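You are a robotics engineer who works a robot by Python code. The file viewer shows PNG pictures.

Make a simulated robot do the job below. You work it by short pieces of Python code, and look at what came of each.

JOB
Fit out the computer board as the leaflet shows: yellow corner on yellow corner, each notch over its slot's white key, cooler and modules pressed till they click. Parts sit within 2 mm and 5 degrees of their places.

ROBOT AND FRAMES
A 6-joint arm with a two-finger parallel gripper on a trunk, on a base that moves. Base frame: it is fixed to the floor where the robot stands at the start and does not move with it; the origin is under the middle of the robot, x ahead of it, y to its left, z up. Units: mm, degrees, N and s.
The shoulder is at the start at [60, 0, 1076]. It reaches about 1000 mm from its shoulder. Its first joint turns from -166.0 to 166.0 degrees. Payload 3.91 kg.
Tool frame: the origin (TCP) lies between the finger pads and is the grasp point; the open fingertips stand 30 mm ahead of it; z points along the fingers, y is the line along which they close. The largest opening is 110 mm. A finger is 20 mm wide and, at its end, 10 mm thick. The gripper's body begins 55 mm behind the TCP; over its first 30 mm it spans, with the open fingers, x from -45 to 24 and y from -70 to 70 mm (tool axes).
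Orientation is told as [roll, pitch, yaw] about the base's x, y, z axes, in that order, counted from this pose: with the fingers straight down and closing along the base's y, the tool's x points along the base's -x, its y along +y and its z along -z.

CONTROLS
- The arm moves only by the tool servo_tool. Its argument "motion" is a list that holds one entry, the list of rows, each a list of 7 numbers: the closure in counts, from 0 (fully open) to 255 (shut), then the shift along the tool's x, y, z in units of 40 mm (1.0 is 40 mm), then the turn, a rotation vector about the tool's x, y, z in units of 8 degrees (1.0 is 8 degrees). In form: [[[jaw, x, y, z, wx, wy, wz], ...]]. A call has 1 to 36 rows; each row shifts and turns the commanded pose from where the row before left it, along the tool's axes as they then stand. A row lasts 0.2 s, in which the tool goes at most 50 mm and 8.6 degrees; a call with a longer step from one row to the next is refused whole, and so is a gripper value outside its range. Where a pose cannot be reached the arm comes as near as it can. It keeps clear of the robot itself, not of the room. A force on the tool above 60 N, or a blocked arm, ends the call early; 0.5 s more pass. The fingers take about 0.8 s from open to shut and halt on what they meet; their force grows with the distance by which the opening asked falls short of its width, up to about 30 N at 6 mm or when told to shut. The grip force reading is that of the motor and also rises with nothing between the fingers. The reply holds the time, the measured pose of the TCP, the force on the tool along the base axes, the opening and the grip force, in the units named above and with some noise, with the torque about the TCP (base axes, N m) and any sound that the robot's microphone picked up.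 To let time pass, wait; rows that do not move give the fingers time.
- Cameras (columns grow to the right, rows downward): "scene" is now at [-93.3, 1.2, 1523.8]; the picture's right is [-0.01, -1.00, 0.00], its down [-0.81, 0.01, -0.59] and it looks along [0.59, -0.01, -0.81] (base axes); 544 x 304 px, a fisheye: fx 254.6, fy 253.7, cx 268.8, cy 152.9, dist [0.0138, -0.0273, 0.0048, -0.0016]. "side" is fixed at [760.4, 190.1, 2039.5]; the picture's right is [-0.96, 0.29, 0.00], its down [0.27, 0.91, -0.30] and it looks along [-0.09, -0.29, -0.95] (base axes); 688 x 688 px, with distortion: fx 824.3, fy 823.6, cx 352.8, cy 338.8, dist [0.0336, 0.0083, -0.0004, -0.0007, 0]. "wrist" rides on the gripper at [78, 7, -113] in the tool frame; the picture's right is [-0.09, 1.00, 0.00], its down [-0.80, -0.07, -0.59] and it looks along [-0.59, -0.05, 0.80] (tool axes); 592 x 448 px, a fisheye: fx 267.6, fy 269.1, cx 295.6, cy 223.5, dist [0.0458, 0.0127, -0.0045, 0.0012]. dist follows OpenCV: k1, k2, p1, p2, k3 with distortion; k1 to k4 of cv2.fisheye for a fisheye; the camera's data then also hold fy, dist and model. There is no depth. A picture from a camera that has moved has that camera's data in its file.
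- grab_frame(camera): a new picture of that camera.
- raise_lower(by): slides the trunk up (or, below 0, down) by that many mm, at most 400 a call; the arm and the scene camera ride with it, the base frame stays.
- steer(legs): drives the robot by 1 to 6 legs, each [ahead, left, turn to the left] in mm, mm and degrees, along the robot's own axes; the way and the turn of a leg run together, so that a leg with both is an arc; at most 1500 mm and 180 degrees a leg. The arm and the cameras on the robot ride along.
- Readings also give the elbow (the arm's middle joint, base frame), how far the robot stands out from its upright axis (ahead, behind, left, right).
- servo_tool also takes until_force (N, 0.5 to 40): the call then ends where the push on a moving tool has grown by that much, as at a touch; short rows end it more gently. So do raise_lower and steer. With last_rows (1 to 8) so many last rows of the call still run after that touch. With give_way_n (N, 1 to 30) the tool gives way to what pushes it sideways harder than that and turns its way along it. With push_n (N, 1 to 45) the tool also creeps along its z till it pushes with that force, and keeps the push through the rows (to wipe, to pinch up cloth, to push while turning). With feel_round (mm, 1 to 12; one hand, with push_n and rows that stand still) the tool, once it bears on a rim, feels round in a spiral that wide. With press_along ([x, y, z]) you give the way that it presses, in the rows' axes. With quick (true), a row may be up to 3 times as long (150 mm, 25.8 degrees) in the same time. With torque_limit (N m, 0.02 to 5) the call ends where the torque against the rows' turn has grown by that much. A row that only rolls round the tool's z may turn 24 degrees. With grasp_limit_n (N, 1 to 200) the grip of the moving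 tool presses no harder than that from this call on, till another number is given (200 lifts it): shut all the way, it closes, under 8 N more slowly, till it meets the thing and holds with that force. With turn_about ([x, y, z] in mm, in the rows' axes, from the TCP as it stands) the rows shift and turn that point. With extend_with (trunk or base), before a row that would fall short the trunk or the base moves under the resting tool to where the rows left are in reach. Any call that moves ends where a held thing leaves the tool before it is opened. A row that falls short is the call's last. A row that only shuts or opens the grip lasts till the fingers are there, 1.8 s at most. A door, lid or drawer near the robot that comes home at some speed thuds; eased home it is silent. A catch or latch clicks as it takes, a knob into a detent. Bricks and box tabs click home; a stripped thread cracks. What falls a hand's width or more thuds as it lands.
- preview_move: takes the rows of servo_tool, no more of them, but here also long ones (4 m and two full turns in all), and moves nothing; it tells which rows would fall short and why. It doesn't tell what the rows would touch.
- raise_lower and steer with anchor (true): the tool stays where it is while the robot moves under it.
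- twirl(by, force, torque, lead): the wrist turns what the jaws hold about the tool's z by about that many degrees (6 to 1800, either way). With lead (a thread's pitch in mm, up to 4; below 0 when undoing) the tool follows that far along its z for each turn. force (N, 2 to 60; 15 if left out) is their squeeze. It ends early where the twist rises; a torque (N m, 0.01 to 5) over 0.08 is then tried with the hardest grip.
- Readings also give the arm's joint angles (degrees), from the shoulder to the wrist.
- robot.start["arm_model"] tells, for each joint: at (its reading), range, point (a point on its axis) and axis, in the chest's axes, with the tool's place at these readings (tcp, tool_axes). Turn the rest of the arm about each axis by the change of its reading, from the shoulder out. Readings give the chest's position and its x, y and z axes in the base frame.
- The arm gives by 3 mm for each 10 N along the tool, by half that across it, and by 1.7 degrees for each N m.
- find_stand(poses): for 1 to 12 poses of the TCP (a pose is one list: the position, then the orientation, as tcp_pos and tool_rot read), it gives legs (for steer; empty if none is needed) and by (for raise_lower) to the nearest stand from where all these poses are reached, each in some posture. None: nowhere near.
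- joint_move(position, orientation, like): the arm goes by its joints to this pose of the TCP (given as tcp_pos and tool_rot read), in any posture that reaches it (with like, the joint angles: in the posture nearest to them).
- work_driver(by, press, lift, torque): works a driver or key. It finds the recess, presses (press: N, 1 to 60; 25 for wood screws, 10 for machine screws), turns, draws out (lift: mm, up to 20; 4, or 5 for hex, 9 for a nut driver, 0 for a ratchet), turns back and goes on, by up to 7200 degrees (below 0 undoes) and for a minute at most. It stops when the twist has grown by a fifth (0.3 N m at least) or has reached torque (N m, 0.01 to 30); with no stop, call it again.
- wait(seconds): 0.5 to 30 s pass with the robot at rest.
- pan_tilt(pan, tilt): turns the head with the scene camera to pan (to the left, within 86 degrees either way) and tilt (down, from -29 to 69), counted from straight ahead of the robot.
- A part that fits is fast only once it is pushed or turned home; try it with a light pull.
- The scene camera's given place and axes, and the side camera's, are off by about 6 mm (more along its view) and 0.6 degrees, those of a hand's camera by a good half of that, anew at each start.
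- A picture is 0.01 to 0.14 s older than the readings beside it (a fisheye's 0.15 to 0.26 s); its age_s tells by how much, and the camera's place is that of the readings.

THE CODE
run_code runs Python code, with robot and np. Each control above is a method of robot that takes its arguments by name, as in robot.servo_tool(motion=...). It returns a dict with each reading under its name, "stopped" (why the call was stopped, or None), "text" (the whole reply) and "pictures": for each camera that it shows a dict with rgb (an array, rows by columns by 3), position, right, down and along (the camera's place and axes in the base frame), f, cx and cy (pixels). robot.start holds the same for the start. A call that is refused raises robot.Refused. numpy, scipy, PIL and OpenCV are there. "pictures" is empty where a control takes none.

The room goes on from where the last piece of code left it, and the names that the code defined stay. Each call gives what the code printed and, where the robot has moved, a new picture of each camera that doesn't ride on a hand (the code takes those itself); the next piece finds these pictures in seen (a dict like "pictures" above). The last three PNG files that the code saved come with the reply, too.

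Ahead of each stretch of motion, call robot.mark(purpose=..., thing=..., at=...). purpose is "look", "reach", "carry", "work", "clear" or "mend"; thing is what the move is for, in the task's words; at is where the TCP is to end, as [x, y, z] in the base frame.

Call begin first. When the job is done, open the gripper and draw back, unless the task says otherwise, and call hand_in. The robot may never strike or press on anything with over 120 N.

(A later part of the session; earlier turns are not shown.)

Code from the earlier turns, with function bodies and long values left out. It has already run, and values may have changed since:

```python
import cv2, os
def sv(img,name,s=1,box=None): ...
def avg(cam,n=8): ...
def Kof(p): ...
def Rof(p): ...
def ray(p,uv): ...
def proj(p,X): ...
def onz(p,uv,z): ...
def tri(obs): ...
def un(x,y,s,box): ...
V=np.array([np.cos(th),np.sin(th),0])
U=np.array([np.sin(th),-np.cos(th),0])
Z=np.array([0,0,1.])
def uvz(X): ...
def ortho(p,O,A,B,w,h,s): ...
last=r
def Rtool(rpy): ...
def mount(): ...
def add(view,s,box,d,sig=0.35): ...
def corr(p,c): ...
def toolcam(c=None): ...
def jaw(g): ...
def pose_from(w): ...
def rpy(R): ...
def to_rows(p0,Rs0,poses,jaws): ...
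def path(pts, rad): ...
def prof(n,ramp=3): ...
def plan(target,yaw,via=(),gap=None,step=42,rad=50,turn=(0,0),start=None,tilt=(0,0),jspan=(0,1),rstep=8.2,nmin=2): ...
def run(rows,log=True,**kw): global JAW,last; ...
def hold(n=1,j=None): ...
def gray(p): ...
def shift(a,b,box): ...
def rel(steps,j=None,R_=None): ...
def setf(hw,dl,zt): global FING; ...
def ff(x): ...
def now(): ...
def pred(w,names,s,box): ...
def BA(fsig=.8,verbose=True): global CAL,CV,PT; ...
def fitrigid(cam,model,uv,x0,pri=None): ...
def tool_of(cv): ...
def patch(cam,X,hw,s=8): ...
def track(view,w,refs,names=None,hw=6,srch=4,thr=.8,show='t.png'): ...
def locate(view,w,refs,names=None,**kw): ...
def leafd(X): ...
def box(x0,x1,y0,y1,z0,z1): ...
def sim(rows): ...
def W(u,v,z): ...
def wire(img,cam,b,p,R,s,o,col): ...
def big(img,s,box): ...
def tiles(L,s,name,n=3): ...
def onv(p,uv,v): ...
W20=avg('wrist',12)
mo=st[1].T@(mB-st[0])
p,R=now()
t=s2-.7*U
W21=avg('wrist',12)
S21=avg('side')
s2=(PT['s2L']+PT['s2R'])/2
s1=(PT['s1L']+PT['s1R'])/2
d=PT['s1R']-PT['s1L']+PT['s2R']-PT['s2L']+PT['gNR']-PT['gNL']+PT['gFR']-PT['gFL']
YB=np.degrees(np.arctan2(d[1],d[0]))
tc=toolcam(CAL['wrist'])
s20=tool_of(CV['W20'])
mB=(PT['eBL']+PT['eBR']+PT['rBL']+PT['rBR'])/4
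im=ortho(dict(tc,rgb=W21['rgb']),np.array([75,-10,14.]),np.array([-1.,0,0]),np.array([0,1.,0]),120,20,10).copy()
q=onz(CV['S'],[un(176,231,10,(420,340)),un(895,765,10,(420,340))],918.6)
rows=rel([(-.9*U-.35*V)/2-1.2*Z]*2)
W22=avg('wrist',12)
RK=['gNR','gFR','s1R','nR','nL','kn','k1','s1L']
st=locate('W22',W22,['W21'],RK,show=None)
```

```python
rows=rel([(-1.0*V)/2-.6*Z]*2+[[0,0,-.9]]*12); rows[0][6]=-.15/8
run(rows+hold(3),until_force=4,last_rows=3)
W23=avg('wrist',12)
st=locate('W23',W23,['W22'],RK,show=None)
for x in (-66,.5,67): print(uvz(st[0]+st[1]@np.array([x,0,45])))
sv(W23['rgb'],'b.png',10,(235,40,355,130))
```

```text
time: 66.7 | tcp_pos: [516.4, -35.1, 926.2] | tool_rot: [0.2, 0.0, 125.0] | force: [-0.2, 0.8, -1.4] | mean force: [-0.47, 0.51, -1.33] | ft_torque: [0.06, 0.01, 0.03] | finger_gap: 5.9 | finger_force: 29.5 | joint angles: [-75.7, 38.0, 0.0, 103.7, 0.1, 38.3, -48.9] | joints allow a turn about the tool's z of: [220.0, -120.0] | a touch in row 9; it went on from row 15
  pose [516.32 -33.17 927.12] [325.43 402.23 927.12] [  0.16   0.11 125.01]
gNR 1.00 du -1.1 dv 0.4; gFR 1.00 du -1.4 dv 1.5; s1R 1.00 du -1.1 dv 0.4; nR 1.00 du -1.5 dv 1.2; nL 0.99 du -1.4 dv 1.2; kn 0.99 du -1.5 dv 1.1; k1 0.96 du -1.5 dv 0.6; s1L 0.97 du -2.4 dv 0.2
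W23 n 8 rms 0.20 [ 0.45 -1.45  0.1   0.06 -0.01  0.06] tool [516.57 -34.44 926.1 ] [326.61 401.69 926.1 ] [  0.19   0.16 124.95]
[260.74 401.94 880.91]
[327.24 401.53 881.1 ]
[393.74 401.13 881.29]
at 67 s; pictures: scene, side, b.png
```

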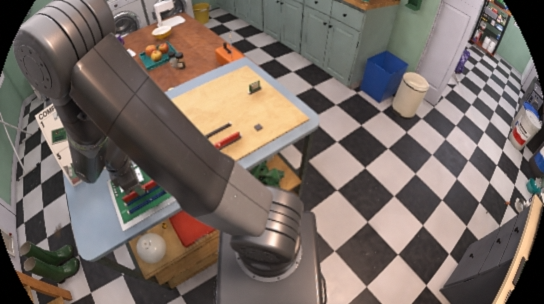

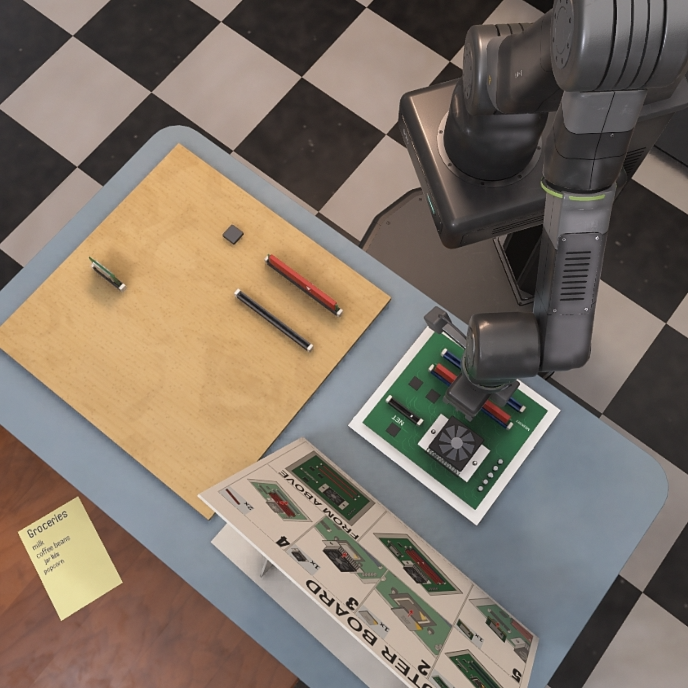

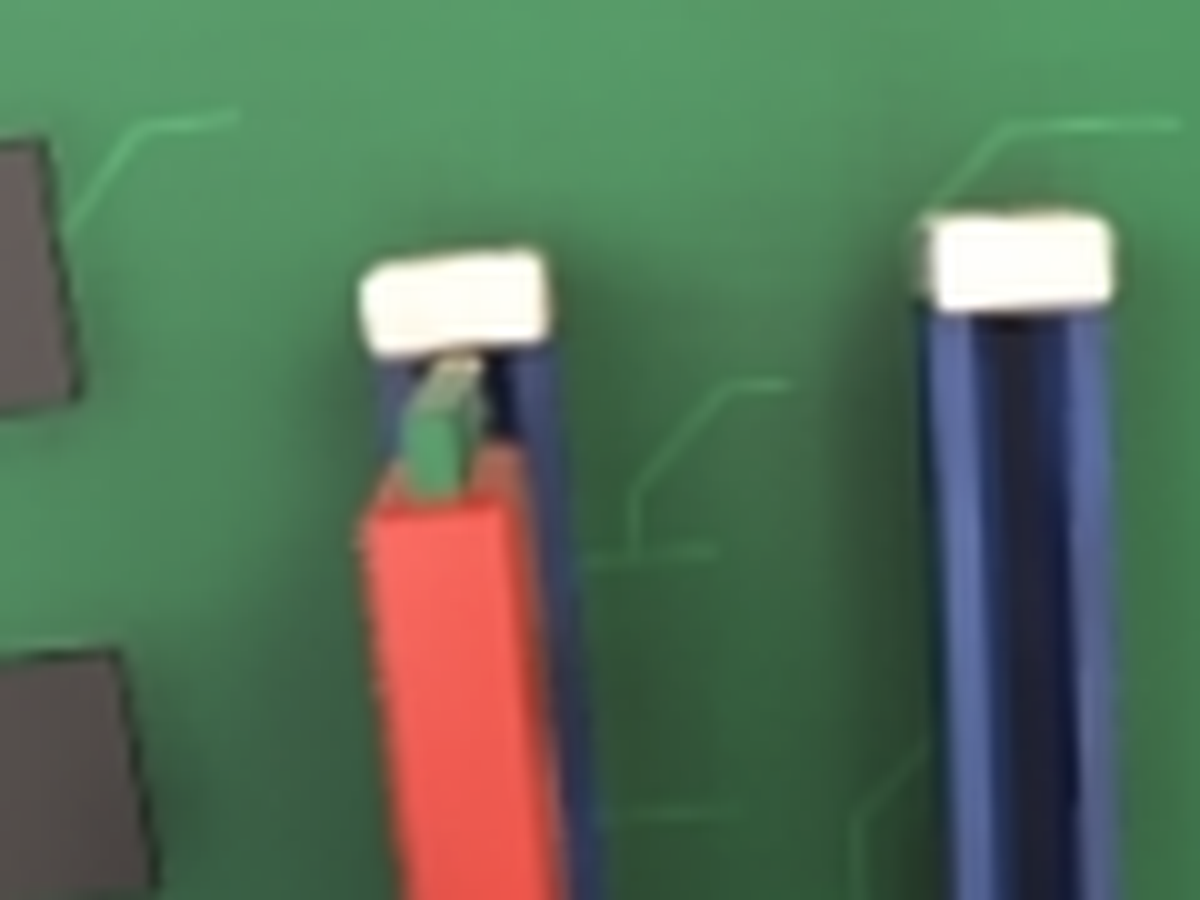

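```python
robot.mark(purpose='work',thing='first memory module',at=[516.5,-35,917])
run(rel([.3*U-.3*V-Z]+[[0,0,-1]]*20),until_force=26)
W24=avg('wrist',12)
st=locate('W24',W24,['W23'],RK,show=None)
for x in (-66,.5,67): print(uvz(st[0]+st[1]@np.array([x,0,45])))
sv(W24['rgb'],'b.png',10,(235,40,355,130))
```

```text
time: 71.1 | tcp_pos: [515.6, -35.0, 920.5] | tool_rot: [-0.1, 0.0, 124.9] | force: [-0.2, -0.5, 1.2] | ft_torque: [0.06, 0.07, -0.01] | finger_gap: 5.9 | finger_force: 30.7 | joint angles: [-75.7, 38.9, 0.0, 104.1, 0.0, 36.9, -48.8] | joints allow a turn about the tool's z of: [220.0, -120.0] | heard: snap | stopped in row 19: the force on the tool changed by as much as was asked; the commanded pose now lies on the row's line, as far along as the tool got
  pose [515.5  -33.57 919.78] [325.29 401.32 919.78] [ -0.08  -0.04 124.96]
gNR 0.99 du -1.5 dv -0.1; gFR 0.99 du -1.5 dv 1.0; s1R 0.99 du -1.4 dv -0.1; nR 1.00 du -1.8 dv 0.6; nL 0.99 du -1.6 dv 0.8; kn 0.99 du -1.8 dv 0.6; k1 0.95 du -1.8 dv 0.1
W24 n 7 rms 0.22 [-0.07 -1.62 -0.2   0.03  0.01  0.04] tool [516.28 -34.83 918.93] [326.77 401.23 918.93] [ -0.05  -0.02 124.93]
[260.76 401.69 873.95]
[327.26 401.26 873.93]
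[393.75 400.84 873.92]
at 71 s; pictures: scene, side, b.png
```

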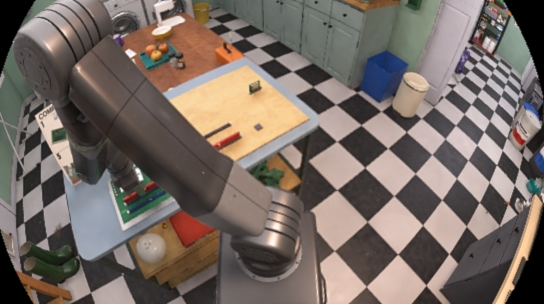

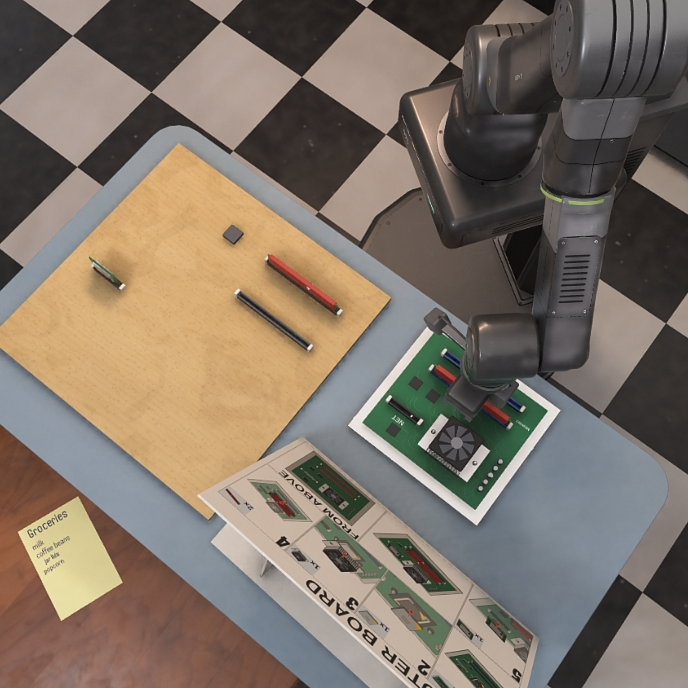

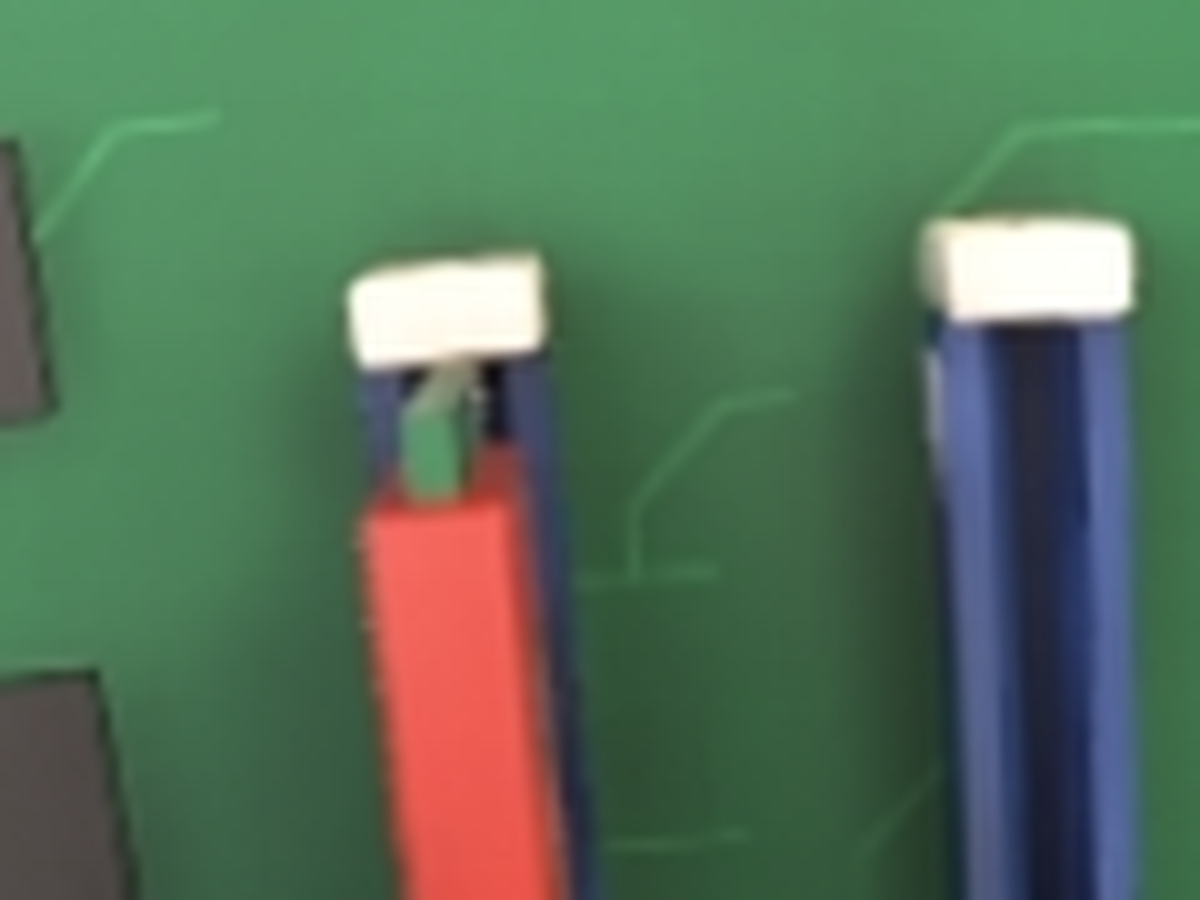

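```python
z0=st[0][2]
run(rel([[0,0,.7]]*3)+hold(3))
W25=avg('wrist',8)
st=locate('W25',W25,['W24'],RK,show=None); print('rise',st[0][2]-z0,shift(W24,W25,(275,78,284,110)))
mA=(PT['eAL']+PT['eAR']+PT['rAL']+PT['rAR'])/4; print(uvz(mA))
if last['mean force'][2]<-3 and st[0][2]-z0<.6:
    p,R=now()
    robot.mark(purpose='clear',thing='first memory module',at=[float(p[0]),float(p[1]),float(p[2])])
    run(hold(1,jaw(20)))
    p,R=now()
    robot.mark(purpose='reach',thing='second memory module',at=[float(mA[0]),float(mA[1]),915])
    rows=plan([mA[0],mA[1],940],125.4,via=[[p[0],p[1],972],[mA[0],mA[1],972]],rad=[32,30],turn=(35,20),step=38)
    print(len(rows),robot.preview_move(motion=[rows])['text'])
    run(rows+hold(3))
    W26=avg('wrist',12); S26=avg('side')
    st=locate('W26',W26,['W18'],['hAR','hBR'],show=None,thr=.7)
    sv(W26['rgb'],'a.png',5,(150,45,380,275)); sv(S26['rgb'],'b.png',10,(420,340,535,440))
    pred(W26,['eAR','rAR','rAL','eAL','hAR','hBR','hBL'],5,(150,45))
```

```text
time: 72.3 | tcp_pos: [515.6, -35.0, 920.6] | tool_rot: [-0.1, 0.0, 124.9] | force: [-0.4, 1.1, -5.6] | mean force: [0.03, 0.34, -5.31] | ft_torque: [0.04, 0.01, -0.01] | finger_gap: 5.9 | finger_force: 30.2 | joint angles: [-75.7, 38.8, 0.0, 104.1, 0.0, 36.8, -48.8] | joints allow a turn about the tool's z of: [220.0, -120.0]
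  pose [515.47 -33.65 919.81] [325.33 401.25 919.81] [ -0.07  -0.04 124.97]
gNR 1.00 du -1.5 dv -0.1; gFR 1.00 du -1.6 dv 0.8; s1R 1.00 du -1.4 dv -0.1; nR 1.00 du -1.8 dv 0.5; nL 1.00 du -1.6 dv 0.6; kn 0.99 du -1.8 dv 0.5; k1 1.00 du -1.8 dv 0.1
W25 n 7 rms 0.20 [-0.05 -1.53 -0.32  0.04 -0.01  0.03] tool [516.29 -34.91 919.09] [326.83 401.19 919.09] [ -0.06  -0.   124.94]
rise 0.15966607759401086 [ 0.64 -0.6 ]
[625.48 414.98 900.72]
time: 73.9 | tcp_pos: [515.6, -35.1, 920.8] | tool_rot: [-0.1, 0.0, 125.0] | force: [-0.5, -0.6, 0.1] | mean force: [-0.11, 0.23, -0.39] | ft_torque: [0.02, -0.01, 0.0] | finger_gap: 20.1 | finger_force: 0.0 | joint angles: [-75.8, 38.9, 0.0, 104.1, -0.1, 36.9, -48.8] | joints allow a turn about the tool's z of: [220.0, -120.0]
  pose [515.41 -33.77 920.07] [325.4  401.13 920.07] [ -0.07   0.   124.98]
13 every row is in reach
time: 77.2 | tcp_pos: [702.1, -270.0, 939.6] | tool_rot: [0.1, -0.1, 125.5] | force: [-0.8, -0.2, 0.0] | mean force: [-0.04, 0.12, -0.08] | ft_torque: [-0.03, 0.0, 0.03] | finger_gap: 20.1 | finger_force: 0.0 | joint angles: [-32.3, 33.2, 0.0, 109.8, 0.2, 36.9, -92.9] | joints allow a turn about the tool's z of: [260.0, -80.0]
  pose [ 700.1  -269.96  940.22] [624.88 415.38 940.22] [  0.08  -0.14 125.47]
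hAR 0.93 du -1.4 dv -1.8; hBR 0.94 du -1.5 dv -1.5
W26 n 2 rms 0.08 [-1.7  -1.13 -0.29  0.04 -0.05  0.  ] tool [ 702.25 -270.05  939.73] [626.2  417.08 939.73] [  0.05  -0.09 125.44]
eAR [656. 153.]; rAR [660. 192.]; rAL [ 752. 1053.]; eAL [ 752. 1071.]; hAR [658. 108.]; hBR [118. 196.]; hBL [ 353. 1034.];
at 77 s; pictures: scene, side, a.png, b.png
```

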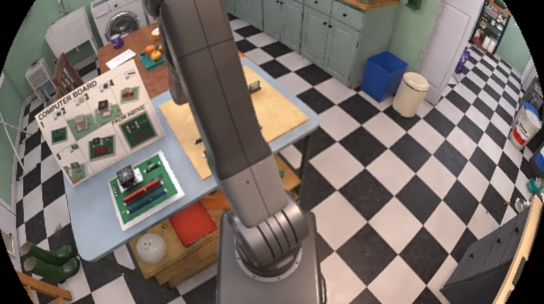

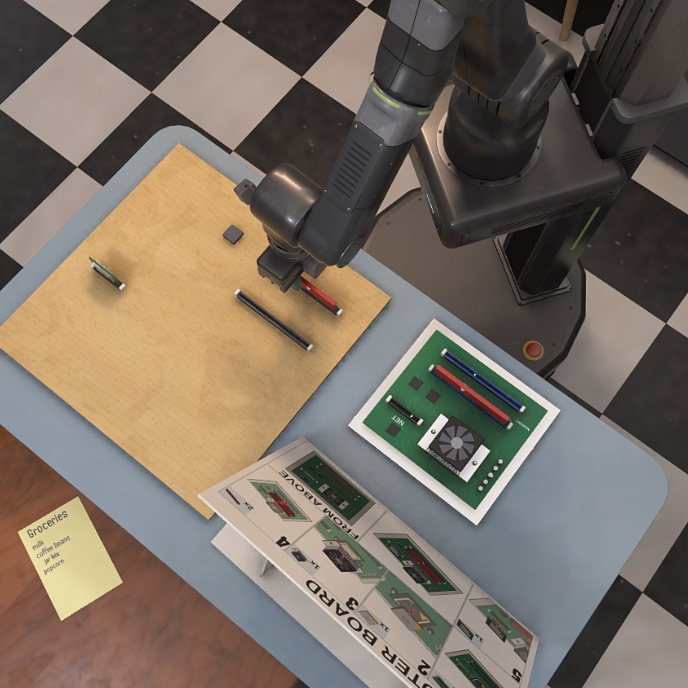

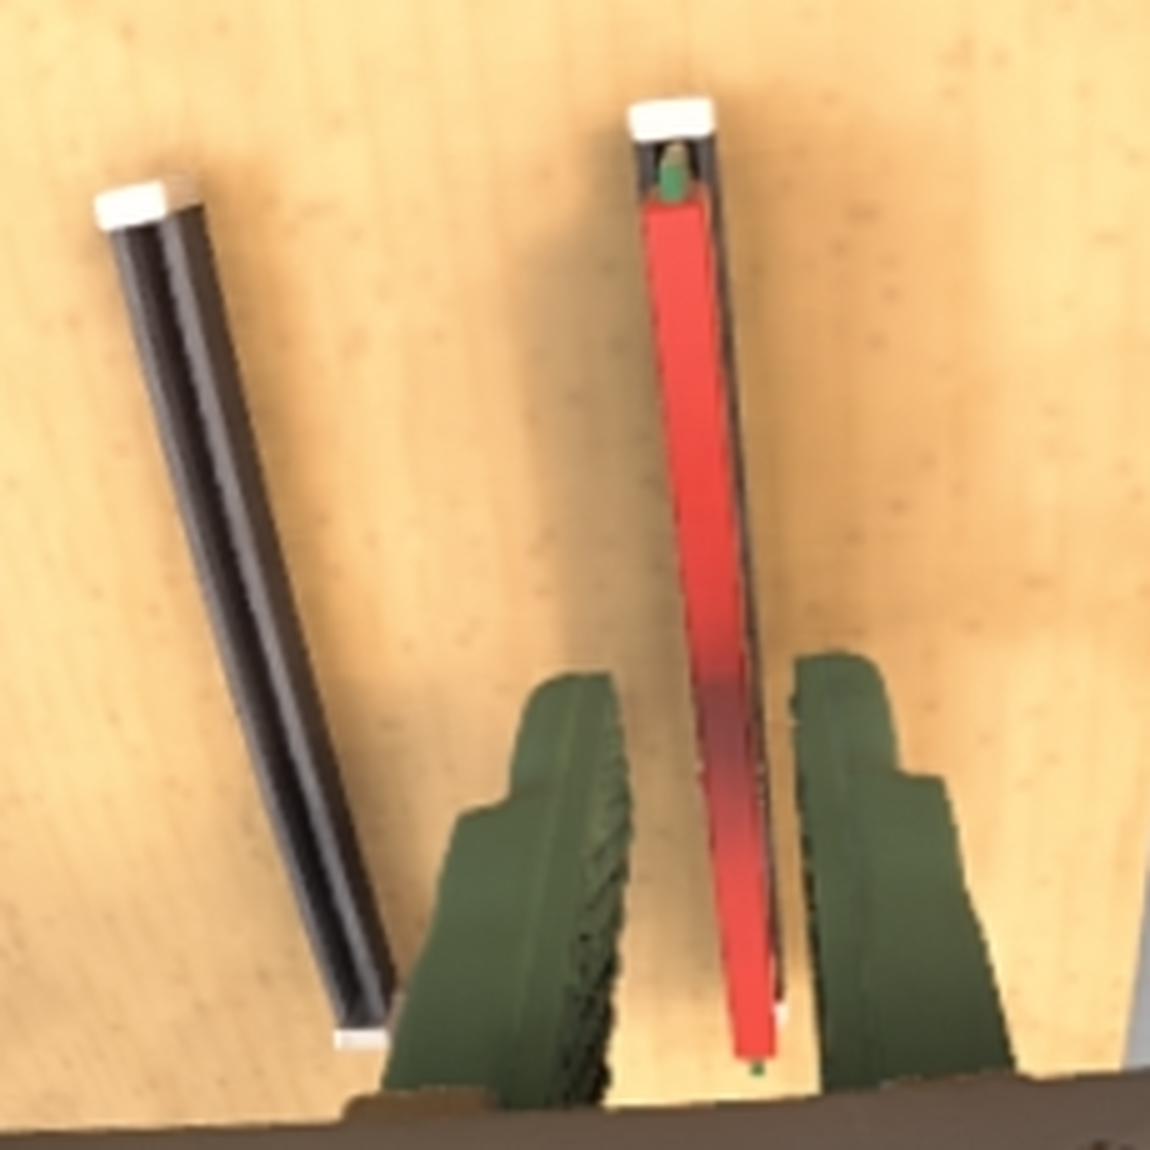

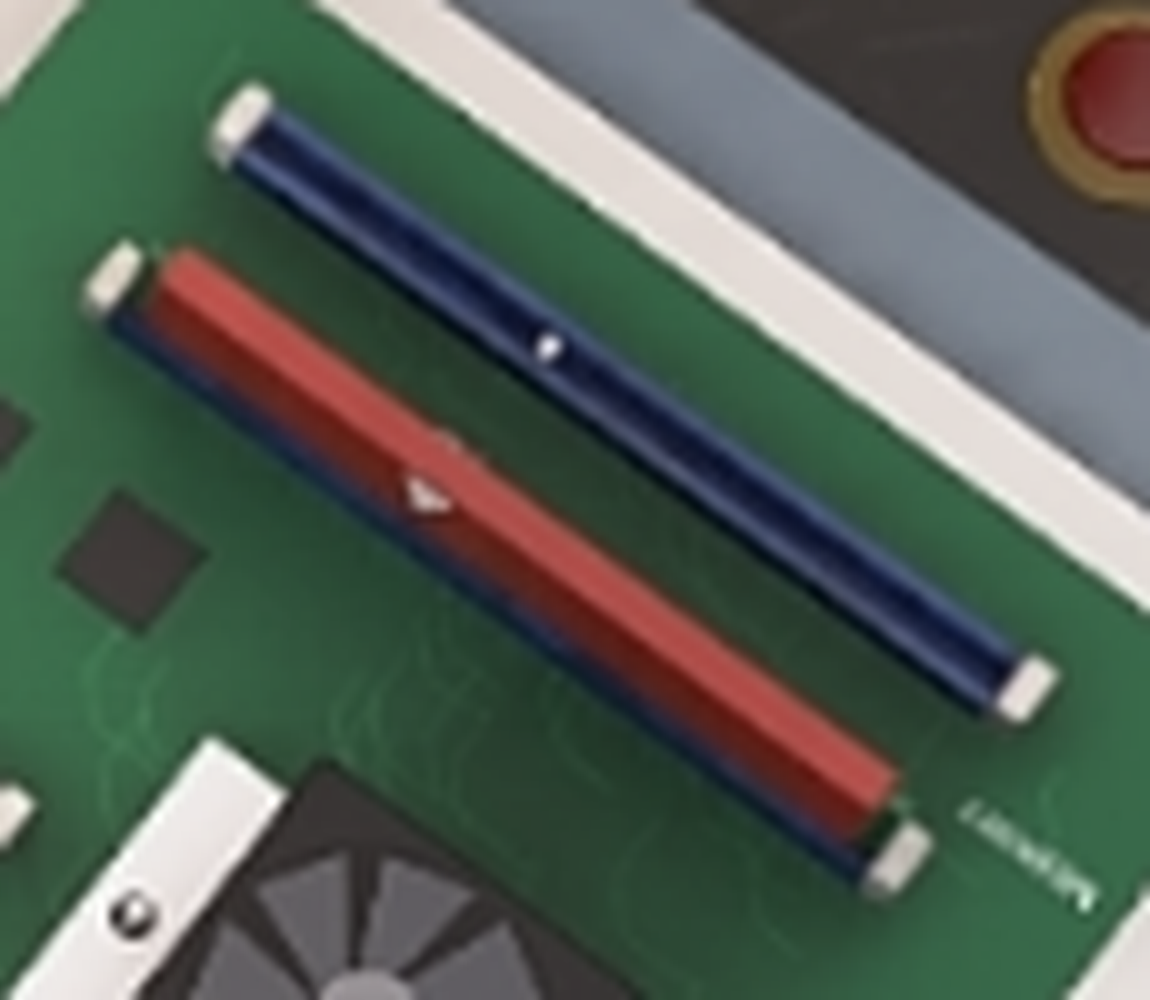

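```python
add('W26',5,(150,45),{'hAR':(672,118),'hBR':(130,205),'eAR':(671,164),'rAR':(674,207),'rAL':(755,1058),'eAL':(757,1076)})
st=locate('W26',W26,[],['hAR'],show=None)
run(plan([mA[0],mA[1],914.5],125.45,step=10,start=st)+hold(3))
W27=avg('wrist',12)
st=locate('W27',W27,['W26'],['hAR','hBR','eAR','rAR'],show=None)
print(st[1].T@(mA-st[0]))
sv(W27['rgb'],'a.png',5,(150,45,380,275))
```

```text
W26 n 6 rms 0.35 [-1.26 -0.9  -1.04  0.02  0.04 -0.2 ] tool [ 701.79 -270.55  940.5 ] [626.34 416.42 940.5 ] [  0.    -0.11 125.66]
time: 78.7 | tcp_pos: [701.1, -271.2, 913.0] | tool_rot: [0.1, -0.1, 125.4] | force: [-0.5, 0.1, -0.1] | mean force: [-0.13, 0.19, -0.13] | ft_torque: [-0.01, 0.04, -0.02] | finger_gap: 20.1 | finger_force: 0.0 | joint angles: [-32.3, 36.9, 0.0, 110.7, 0.2, 32.4, -92.9] | joints allow a turn about the tool's z of: [260.0, -80.0]
  pose [ 700.34 -270.99  915.35] [625.86 414.98 915.35] [  0.02  -0.07 125.44]
hAR 0.99 du -0.4 dv -0.6; hBR 0.99 du -0.4 dv 0.0; eAR 0.98 du -0.1 dv -0.9; rAR 0.96 du -0.6 dv -0.8
W27 n 4 rms 0.30 [-0.86 -0.85  0.85  0.01  0.01  0.02] tool [ 701.16 -270.75  914.14] [626.14 415.79 914.14] [  0.04  -0.05 125.43]
[-0.65  0.8  13.43]
at 79 s; pictures: scene, side, a.png
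```

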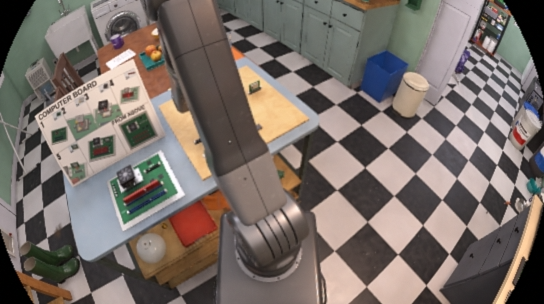

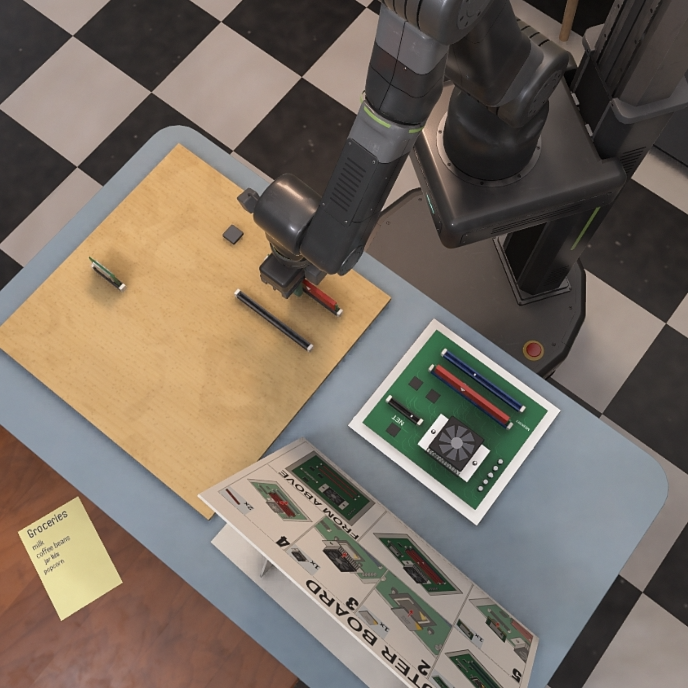

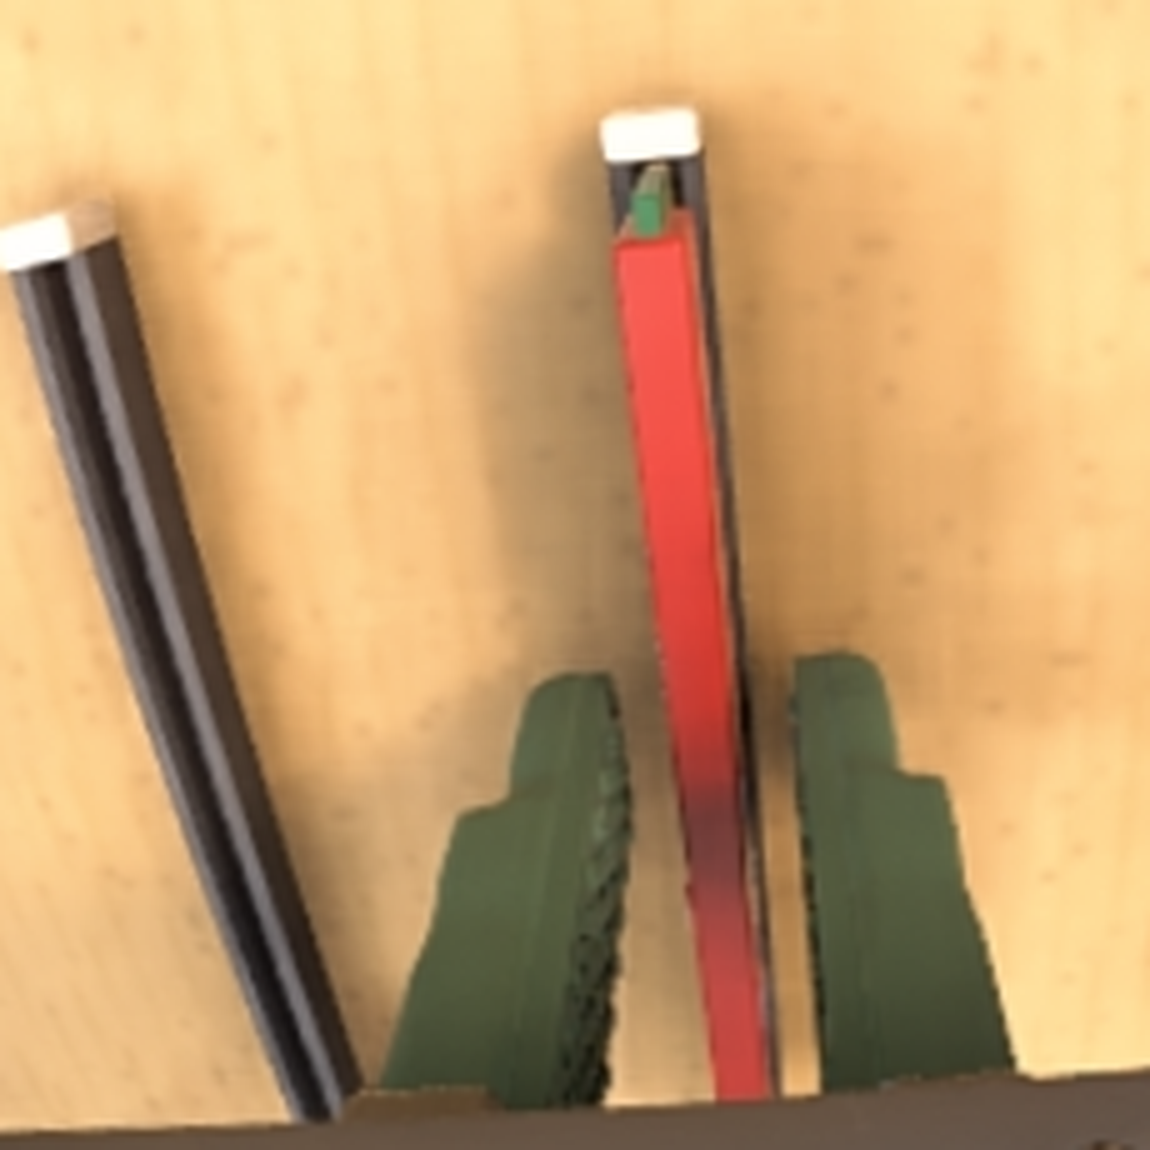

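```python
run(hold(3,255))
W28=avg('wrist',12)
st=locate('W28',W28,['W27'],['hAR','hBR'],show=None); mo=st[1].T@(mA-st[0]); print(mo)
if 4<last['finger_gap']<8:
    p,R=now(); t=s1-.6*U
    robot.mark(purpose='carry',thing='second memory module',at=[float(t[0]),float(t[1]),919])
    rows=plan([t[0],t[1],935],YB,via=[[p[0],p[1],985],[t[0],t[1],985]],rad=[45,42],turn=(35,35),step=32,rstep=8.4)
    print(len(rows),robot.preview_move(motion=[rows])['text'])
    run(rows+hold(3))
    W29=avg('wrist',12); S29=avg('side')
    LK=['gNL','gFL','s2L','c1','c2','c3','c4','c5']
    st=locate('W29',W29,['W7'],LK,thr=.7)
    sv(W29['rgb'],'a.png',2); sv(W29['rgb'],'b.png',10,(235,40,355,130)); sv(S29['rgb'],'c.png',10,(425,325,540,435))
```

```text
time: 79.9 | tcp_pos: [702.0, -270.9, 913.2] | tool_rot: [0.2, -0.1, 125.4] | force: [-0.7, -1.0, 0.1] | mean force: [-0.25, -0.18, 0.27] | ft_torque: [-0.03, 0.04, -0.02] | finger_gap: 6.1 | finger_force: 30.0 | joint angles: [-32.2, 37.0, 0.0, 110.6, 0.2, 32.5, -93.0] | joints allow a turn about the tool's z of: [260.0, -80.0]
  pose [ 700.95 -272.59  914.15] [627.52 414.55 914.15] [  0.16  -0.16 125.52]
hAR 0.99 du 0.6 dv -1.1; hBR 1.00 du 0.4 dv -1.0
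W28 n 2 rms 0.15 [-0.97  0.37  0.44 -0.02 -0.04  0.02] tool [ 701.56 -271.53  914.05] [627.01 415.67 914.05] [  0.13  -0.19 125.49]
[-1.49  0.65 13.33]
29 every row is in reach
time: 86.4 | tcp_pos: [489.6, -51.8, 935.0] | tool_rot: [-0.2, -0.2, -54.8] | force: [-1.0, -0.4, 0.4] | mean force: [0.13, 0.14, 0.03] | ft_torque: [-0.02, 0.02, 0.02] | finger_gap: 6.1 | finger_force: 29.4 | joint angles: [-78.9, 34.9, 0.0, 107.8, 0.0, 37.5, 134.1] | joints allow a turn about the tool's z of: [30.0, -300.0]
  pose [489.95 -52.83 935.69] [326.24 369.34 935.69] [ -0.17  -0.32 -54.92]
gNL 0.99 du 0.2 dv -1.2; gFL 0.98 du 0.6 dv -1.1; s2L 0.90 du 0.1 dv -1.1; c1 0.90 du 0.5 dv -0.6; c2 0.87 du 0.5 dv -0.9; c3 0.92 du 0.5 dv -0.6; c4 0.94 du 0.5 dv -0.5; c5 0.95 du 0.5 dv -0.5
W29 n 8 rms 0.24 [ 0.88 -0.74  0.31  0.02  0.09 -0.03] tool [490.68 -51.9  934.97] [325.9  370.47 934.97] [ -0.12  -0.31 -54.84]
at 86 s; pictures: scene, side, a.png, b.png, c.png
```

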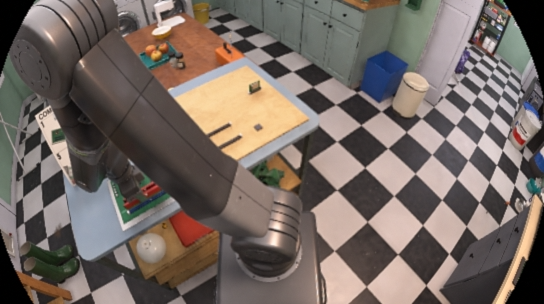

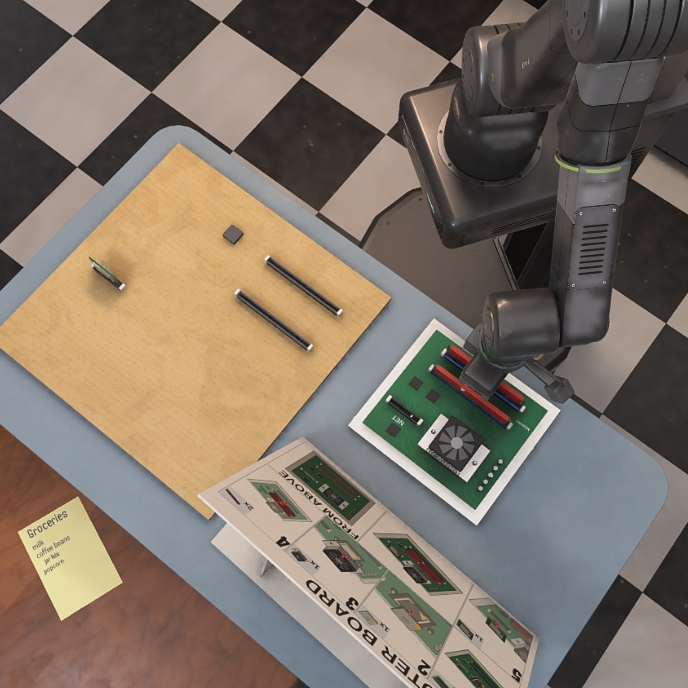

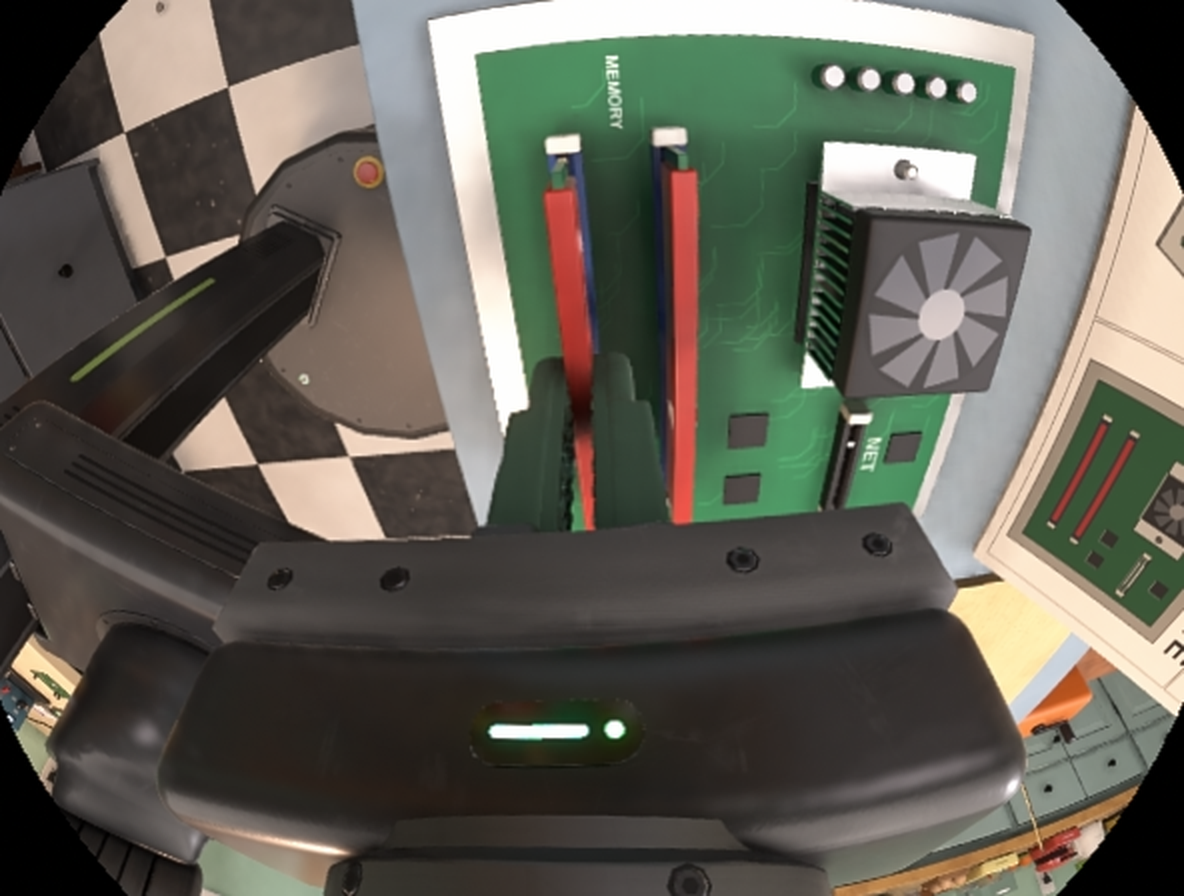

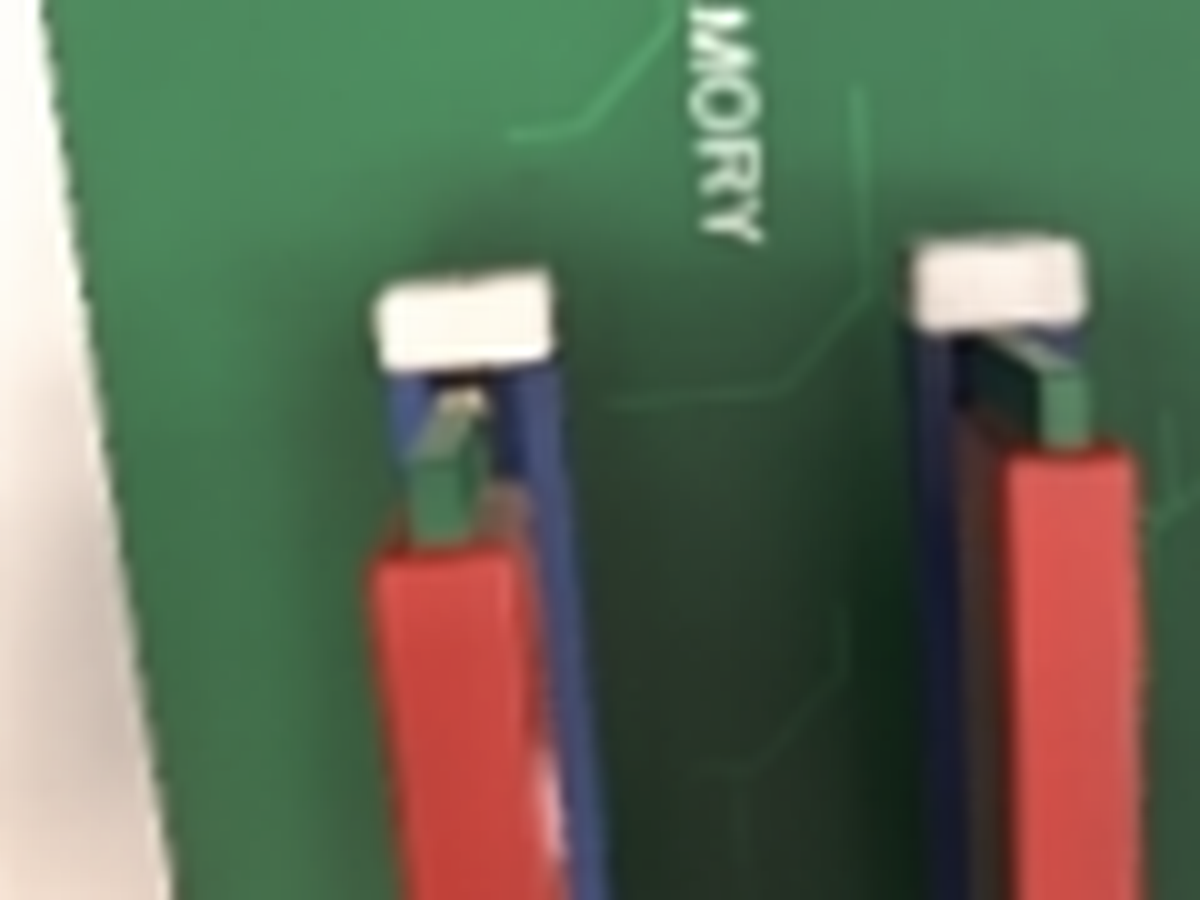

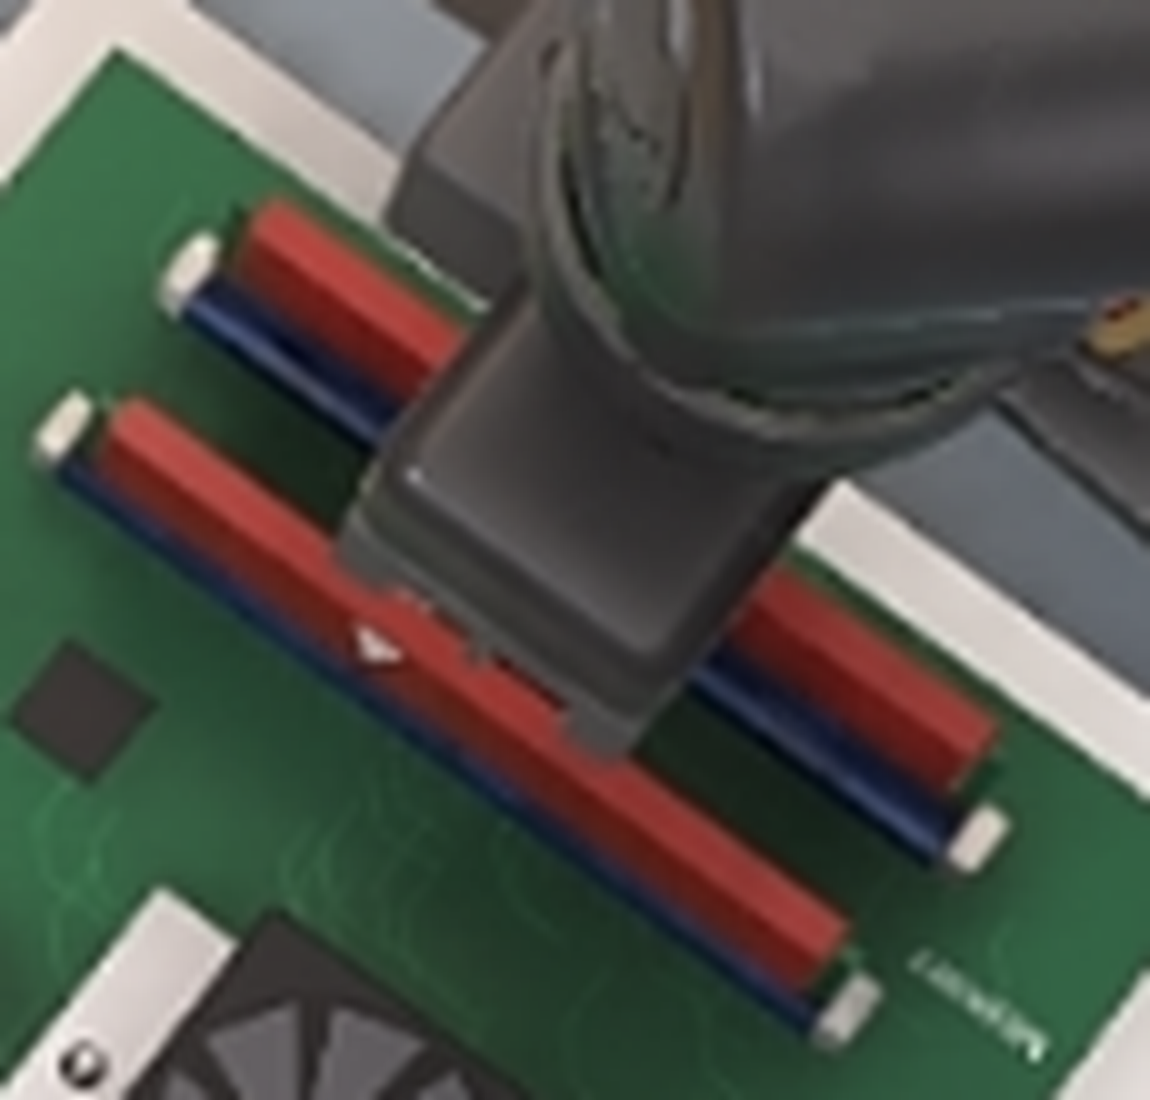

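```python
add('W29',10,(235,40),{'s1L':(464,322),'s2L':(1001,283)},.25)
add('W29',2,(0,0),{'q2':(748,431),'q1':(741.5,489.5),'q3':(903,448),'kn':(851,444)},.5)
st=locate('W29',W29,[],['s1L'],show=None)
print(onz(tc,un(443,557,10,(235,40)),13.3),onz(tc,un(437,460,10,(235,40)),13.7),onz(tc,un(463,391,10,(235,40)),44.3))
for x in (-68,-1.45,65): print(uvz(st[0]+st[1]@np.array([x,0,44.3])))
print(uvz(PT['s1L']),uvz(s1),uvz(PT['s1R']))
q=onz(CV['S'],[un(262,212,10,(425,325)),un(984,746,10,(425,325))],921.7); print(uvz(q),uvz(q.mean(0)))
q=onz(CV['S'],[un(119,412,10,(425,325)),un(834,942,10,(425,325))],905.3); print(uvz(q),uvz(q.mean(0)))
```

```text
W29 n 13 rms 0.27 [ 0.72 -0.54  0.15  0.03  0.08 -0.02] tool [490.55 -52.04 935.2 ] [325.93 370.28 935.2 ] [ -0.12  -0.3  -54.86]
[[60.49  0.01 13.3 ]] [[64.93  0.19 13.7 ]] [[65.03 -0.09 44.3 ]]
[394.16 370.   891.25]
[327.61 370.19 890.91]
[261.17 370.37 890.56]
[258.3  370.32 883.68] [327.44 370.21 883.67] [396.58 370.1  883.66]
[[389.79 369.6  921.7 ]
 [265.63 370.66 921.7 ]] [327.71 370.13 921.7 ]
[[389.78 401.03 905.3 ]
 [265.86 401.44 905.3 ]] [327.82 401.24 905.3 ]
at 86 s; pictures: none, as the robot has not moved
```

```python
run(rel([-.2*V-2.6*Z]*2)+hold(3))
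W30=avg('wrist',12)
st=locate('W30',W30,['W29'],LK+['kn'],show=None)
for x in (-68,-1.45,65): print(uvz(st[0]+st[1]@np.array([x,0,44.3])))
sv(W30['rgb'],'b.png',10,(235,40,355,130))
```

```text
time: 87.5 | tcp_pos: [489.9, -52.5, 930.6] | tool_rot: [-0.2, -0.2, -54.8] | force: [0.4, -0.4, -0.4] | mean force: [-0.2, -0.26, -0.37] | ft_torque: [-0.01, 0.0, 0.01] | finger_gap: 6.1 | finger_force: 30.0 | joint angles: [-78.9, 35.7, 0.0, 108.0, 0.0, 36.5, 134.2] | joints allow a turn about the tool's z of: [30.0, -300.0]
  pose [489.6  -51.57 930.73] [325.01 369.78 930.73] [ -0.1   -0.22 -54.74]
gNL 0.99 du -1.2 dv -0.9; gFL 1.00 du -1.5 dv 0.6; s2L 0.99 du -1.6 dv -0.1; c1 0.99 du -1.2 dv 0.6; c2 0.99 du -1.2 dv 0.4; c3 1.00 du -1.2 dv 0.8; c4 0.99 du -1.4 dv 1.0; c5 1.00 du -1.4 dv 1.1; kn 0.97 du 0.1 dv 1.1
W30 n 9 rms 0.32 [ 0.35 -0.2   2.13  0.   -0.02  0.08] tool [490.42 -52.37 928.9 ] [326.14 369.99 928.9 ] [ -0.06  -0.22 -54.81]
[394.31 369.8  884.86]
[327.76 369.94 884.61]
[261.31 370.07 884.36]
at 88 s; pictures: scene, side, b.png
```

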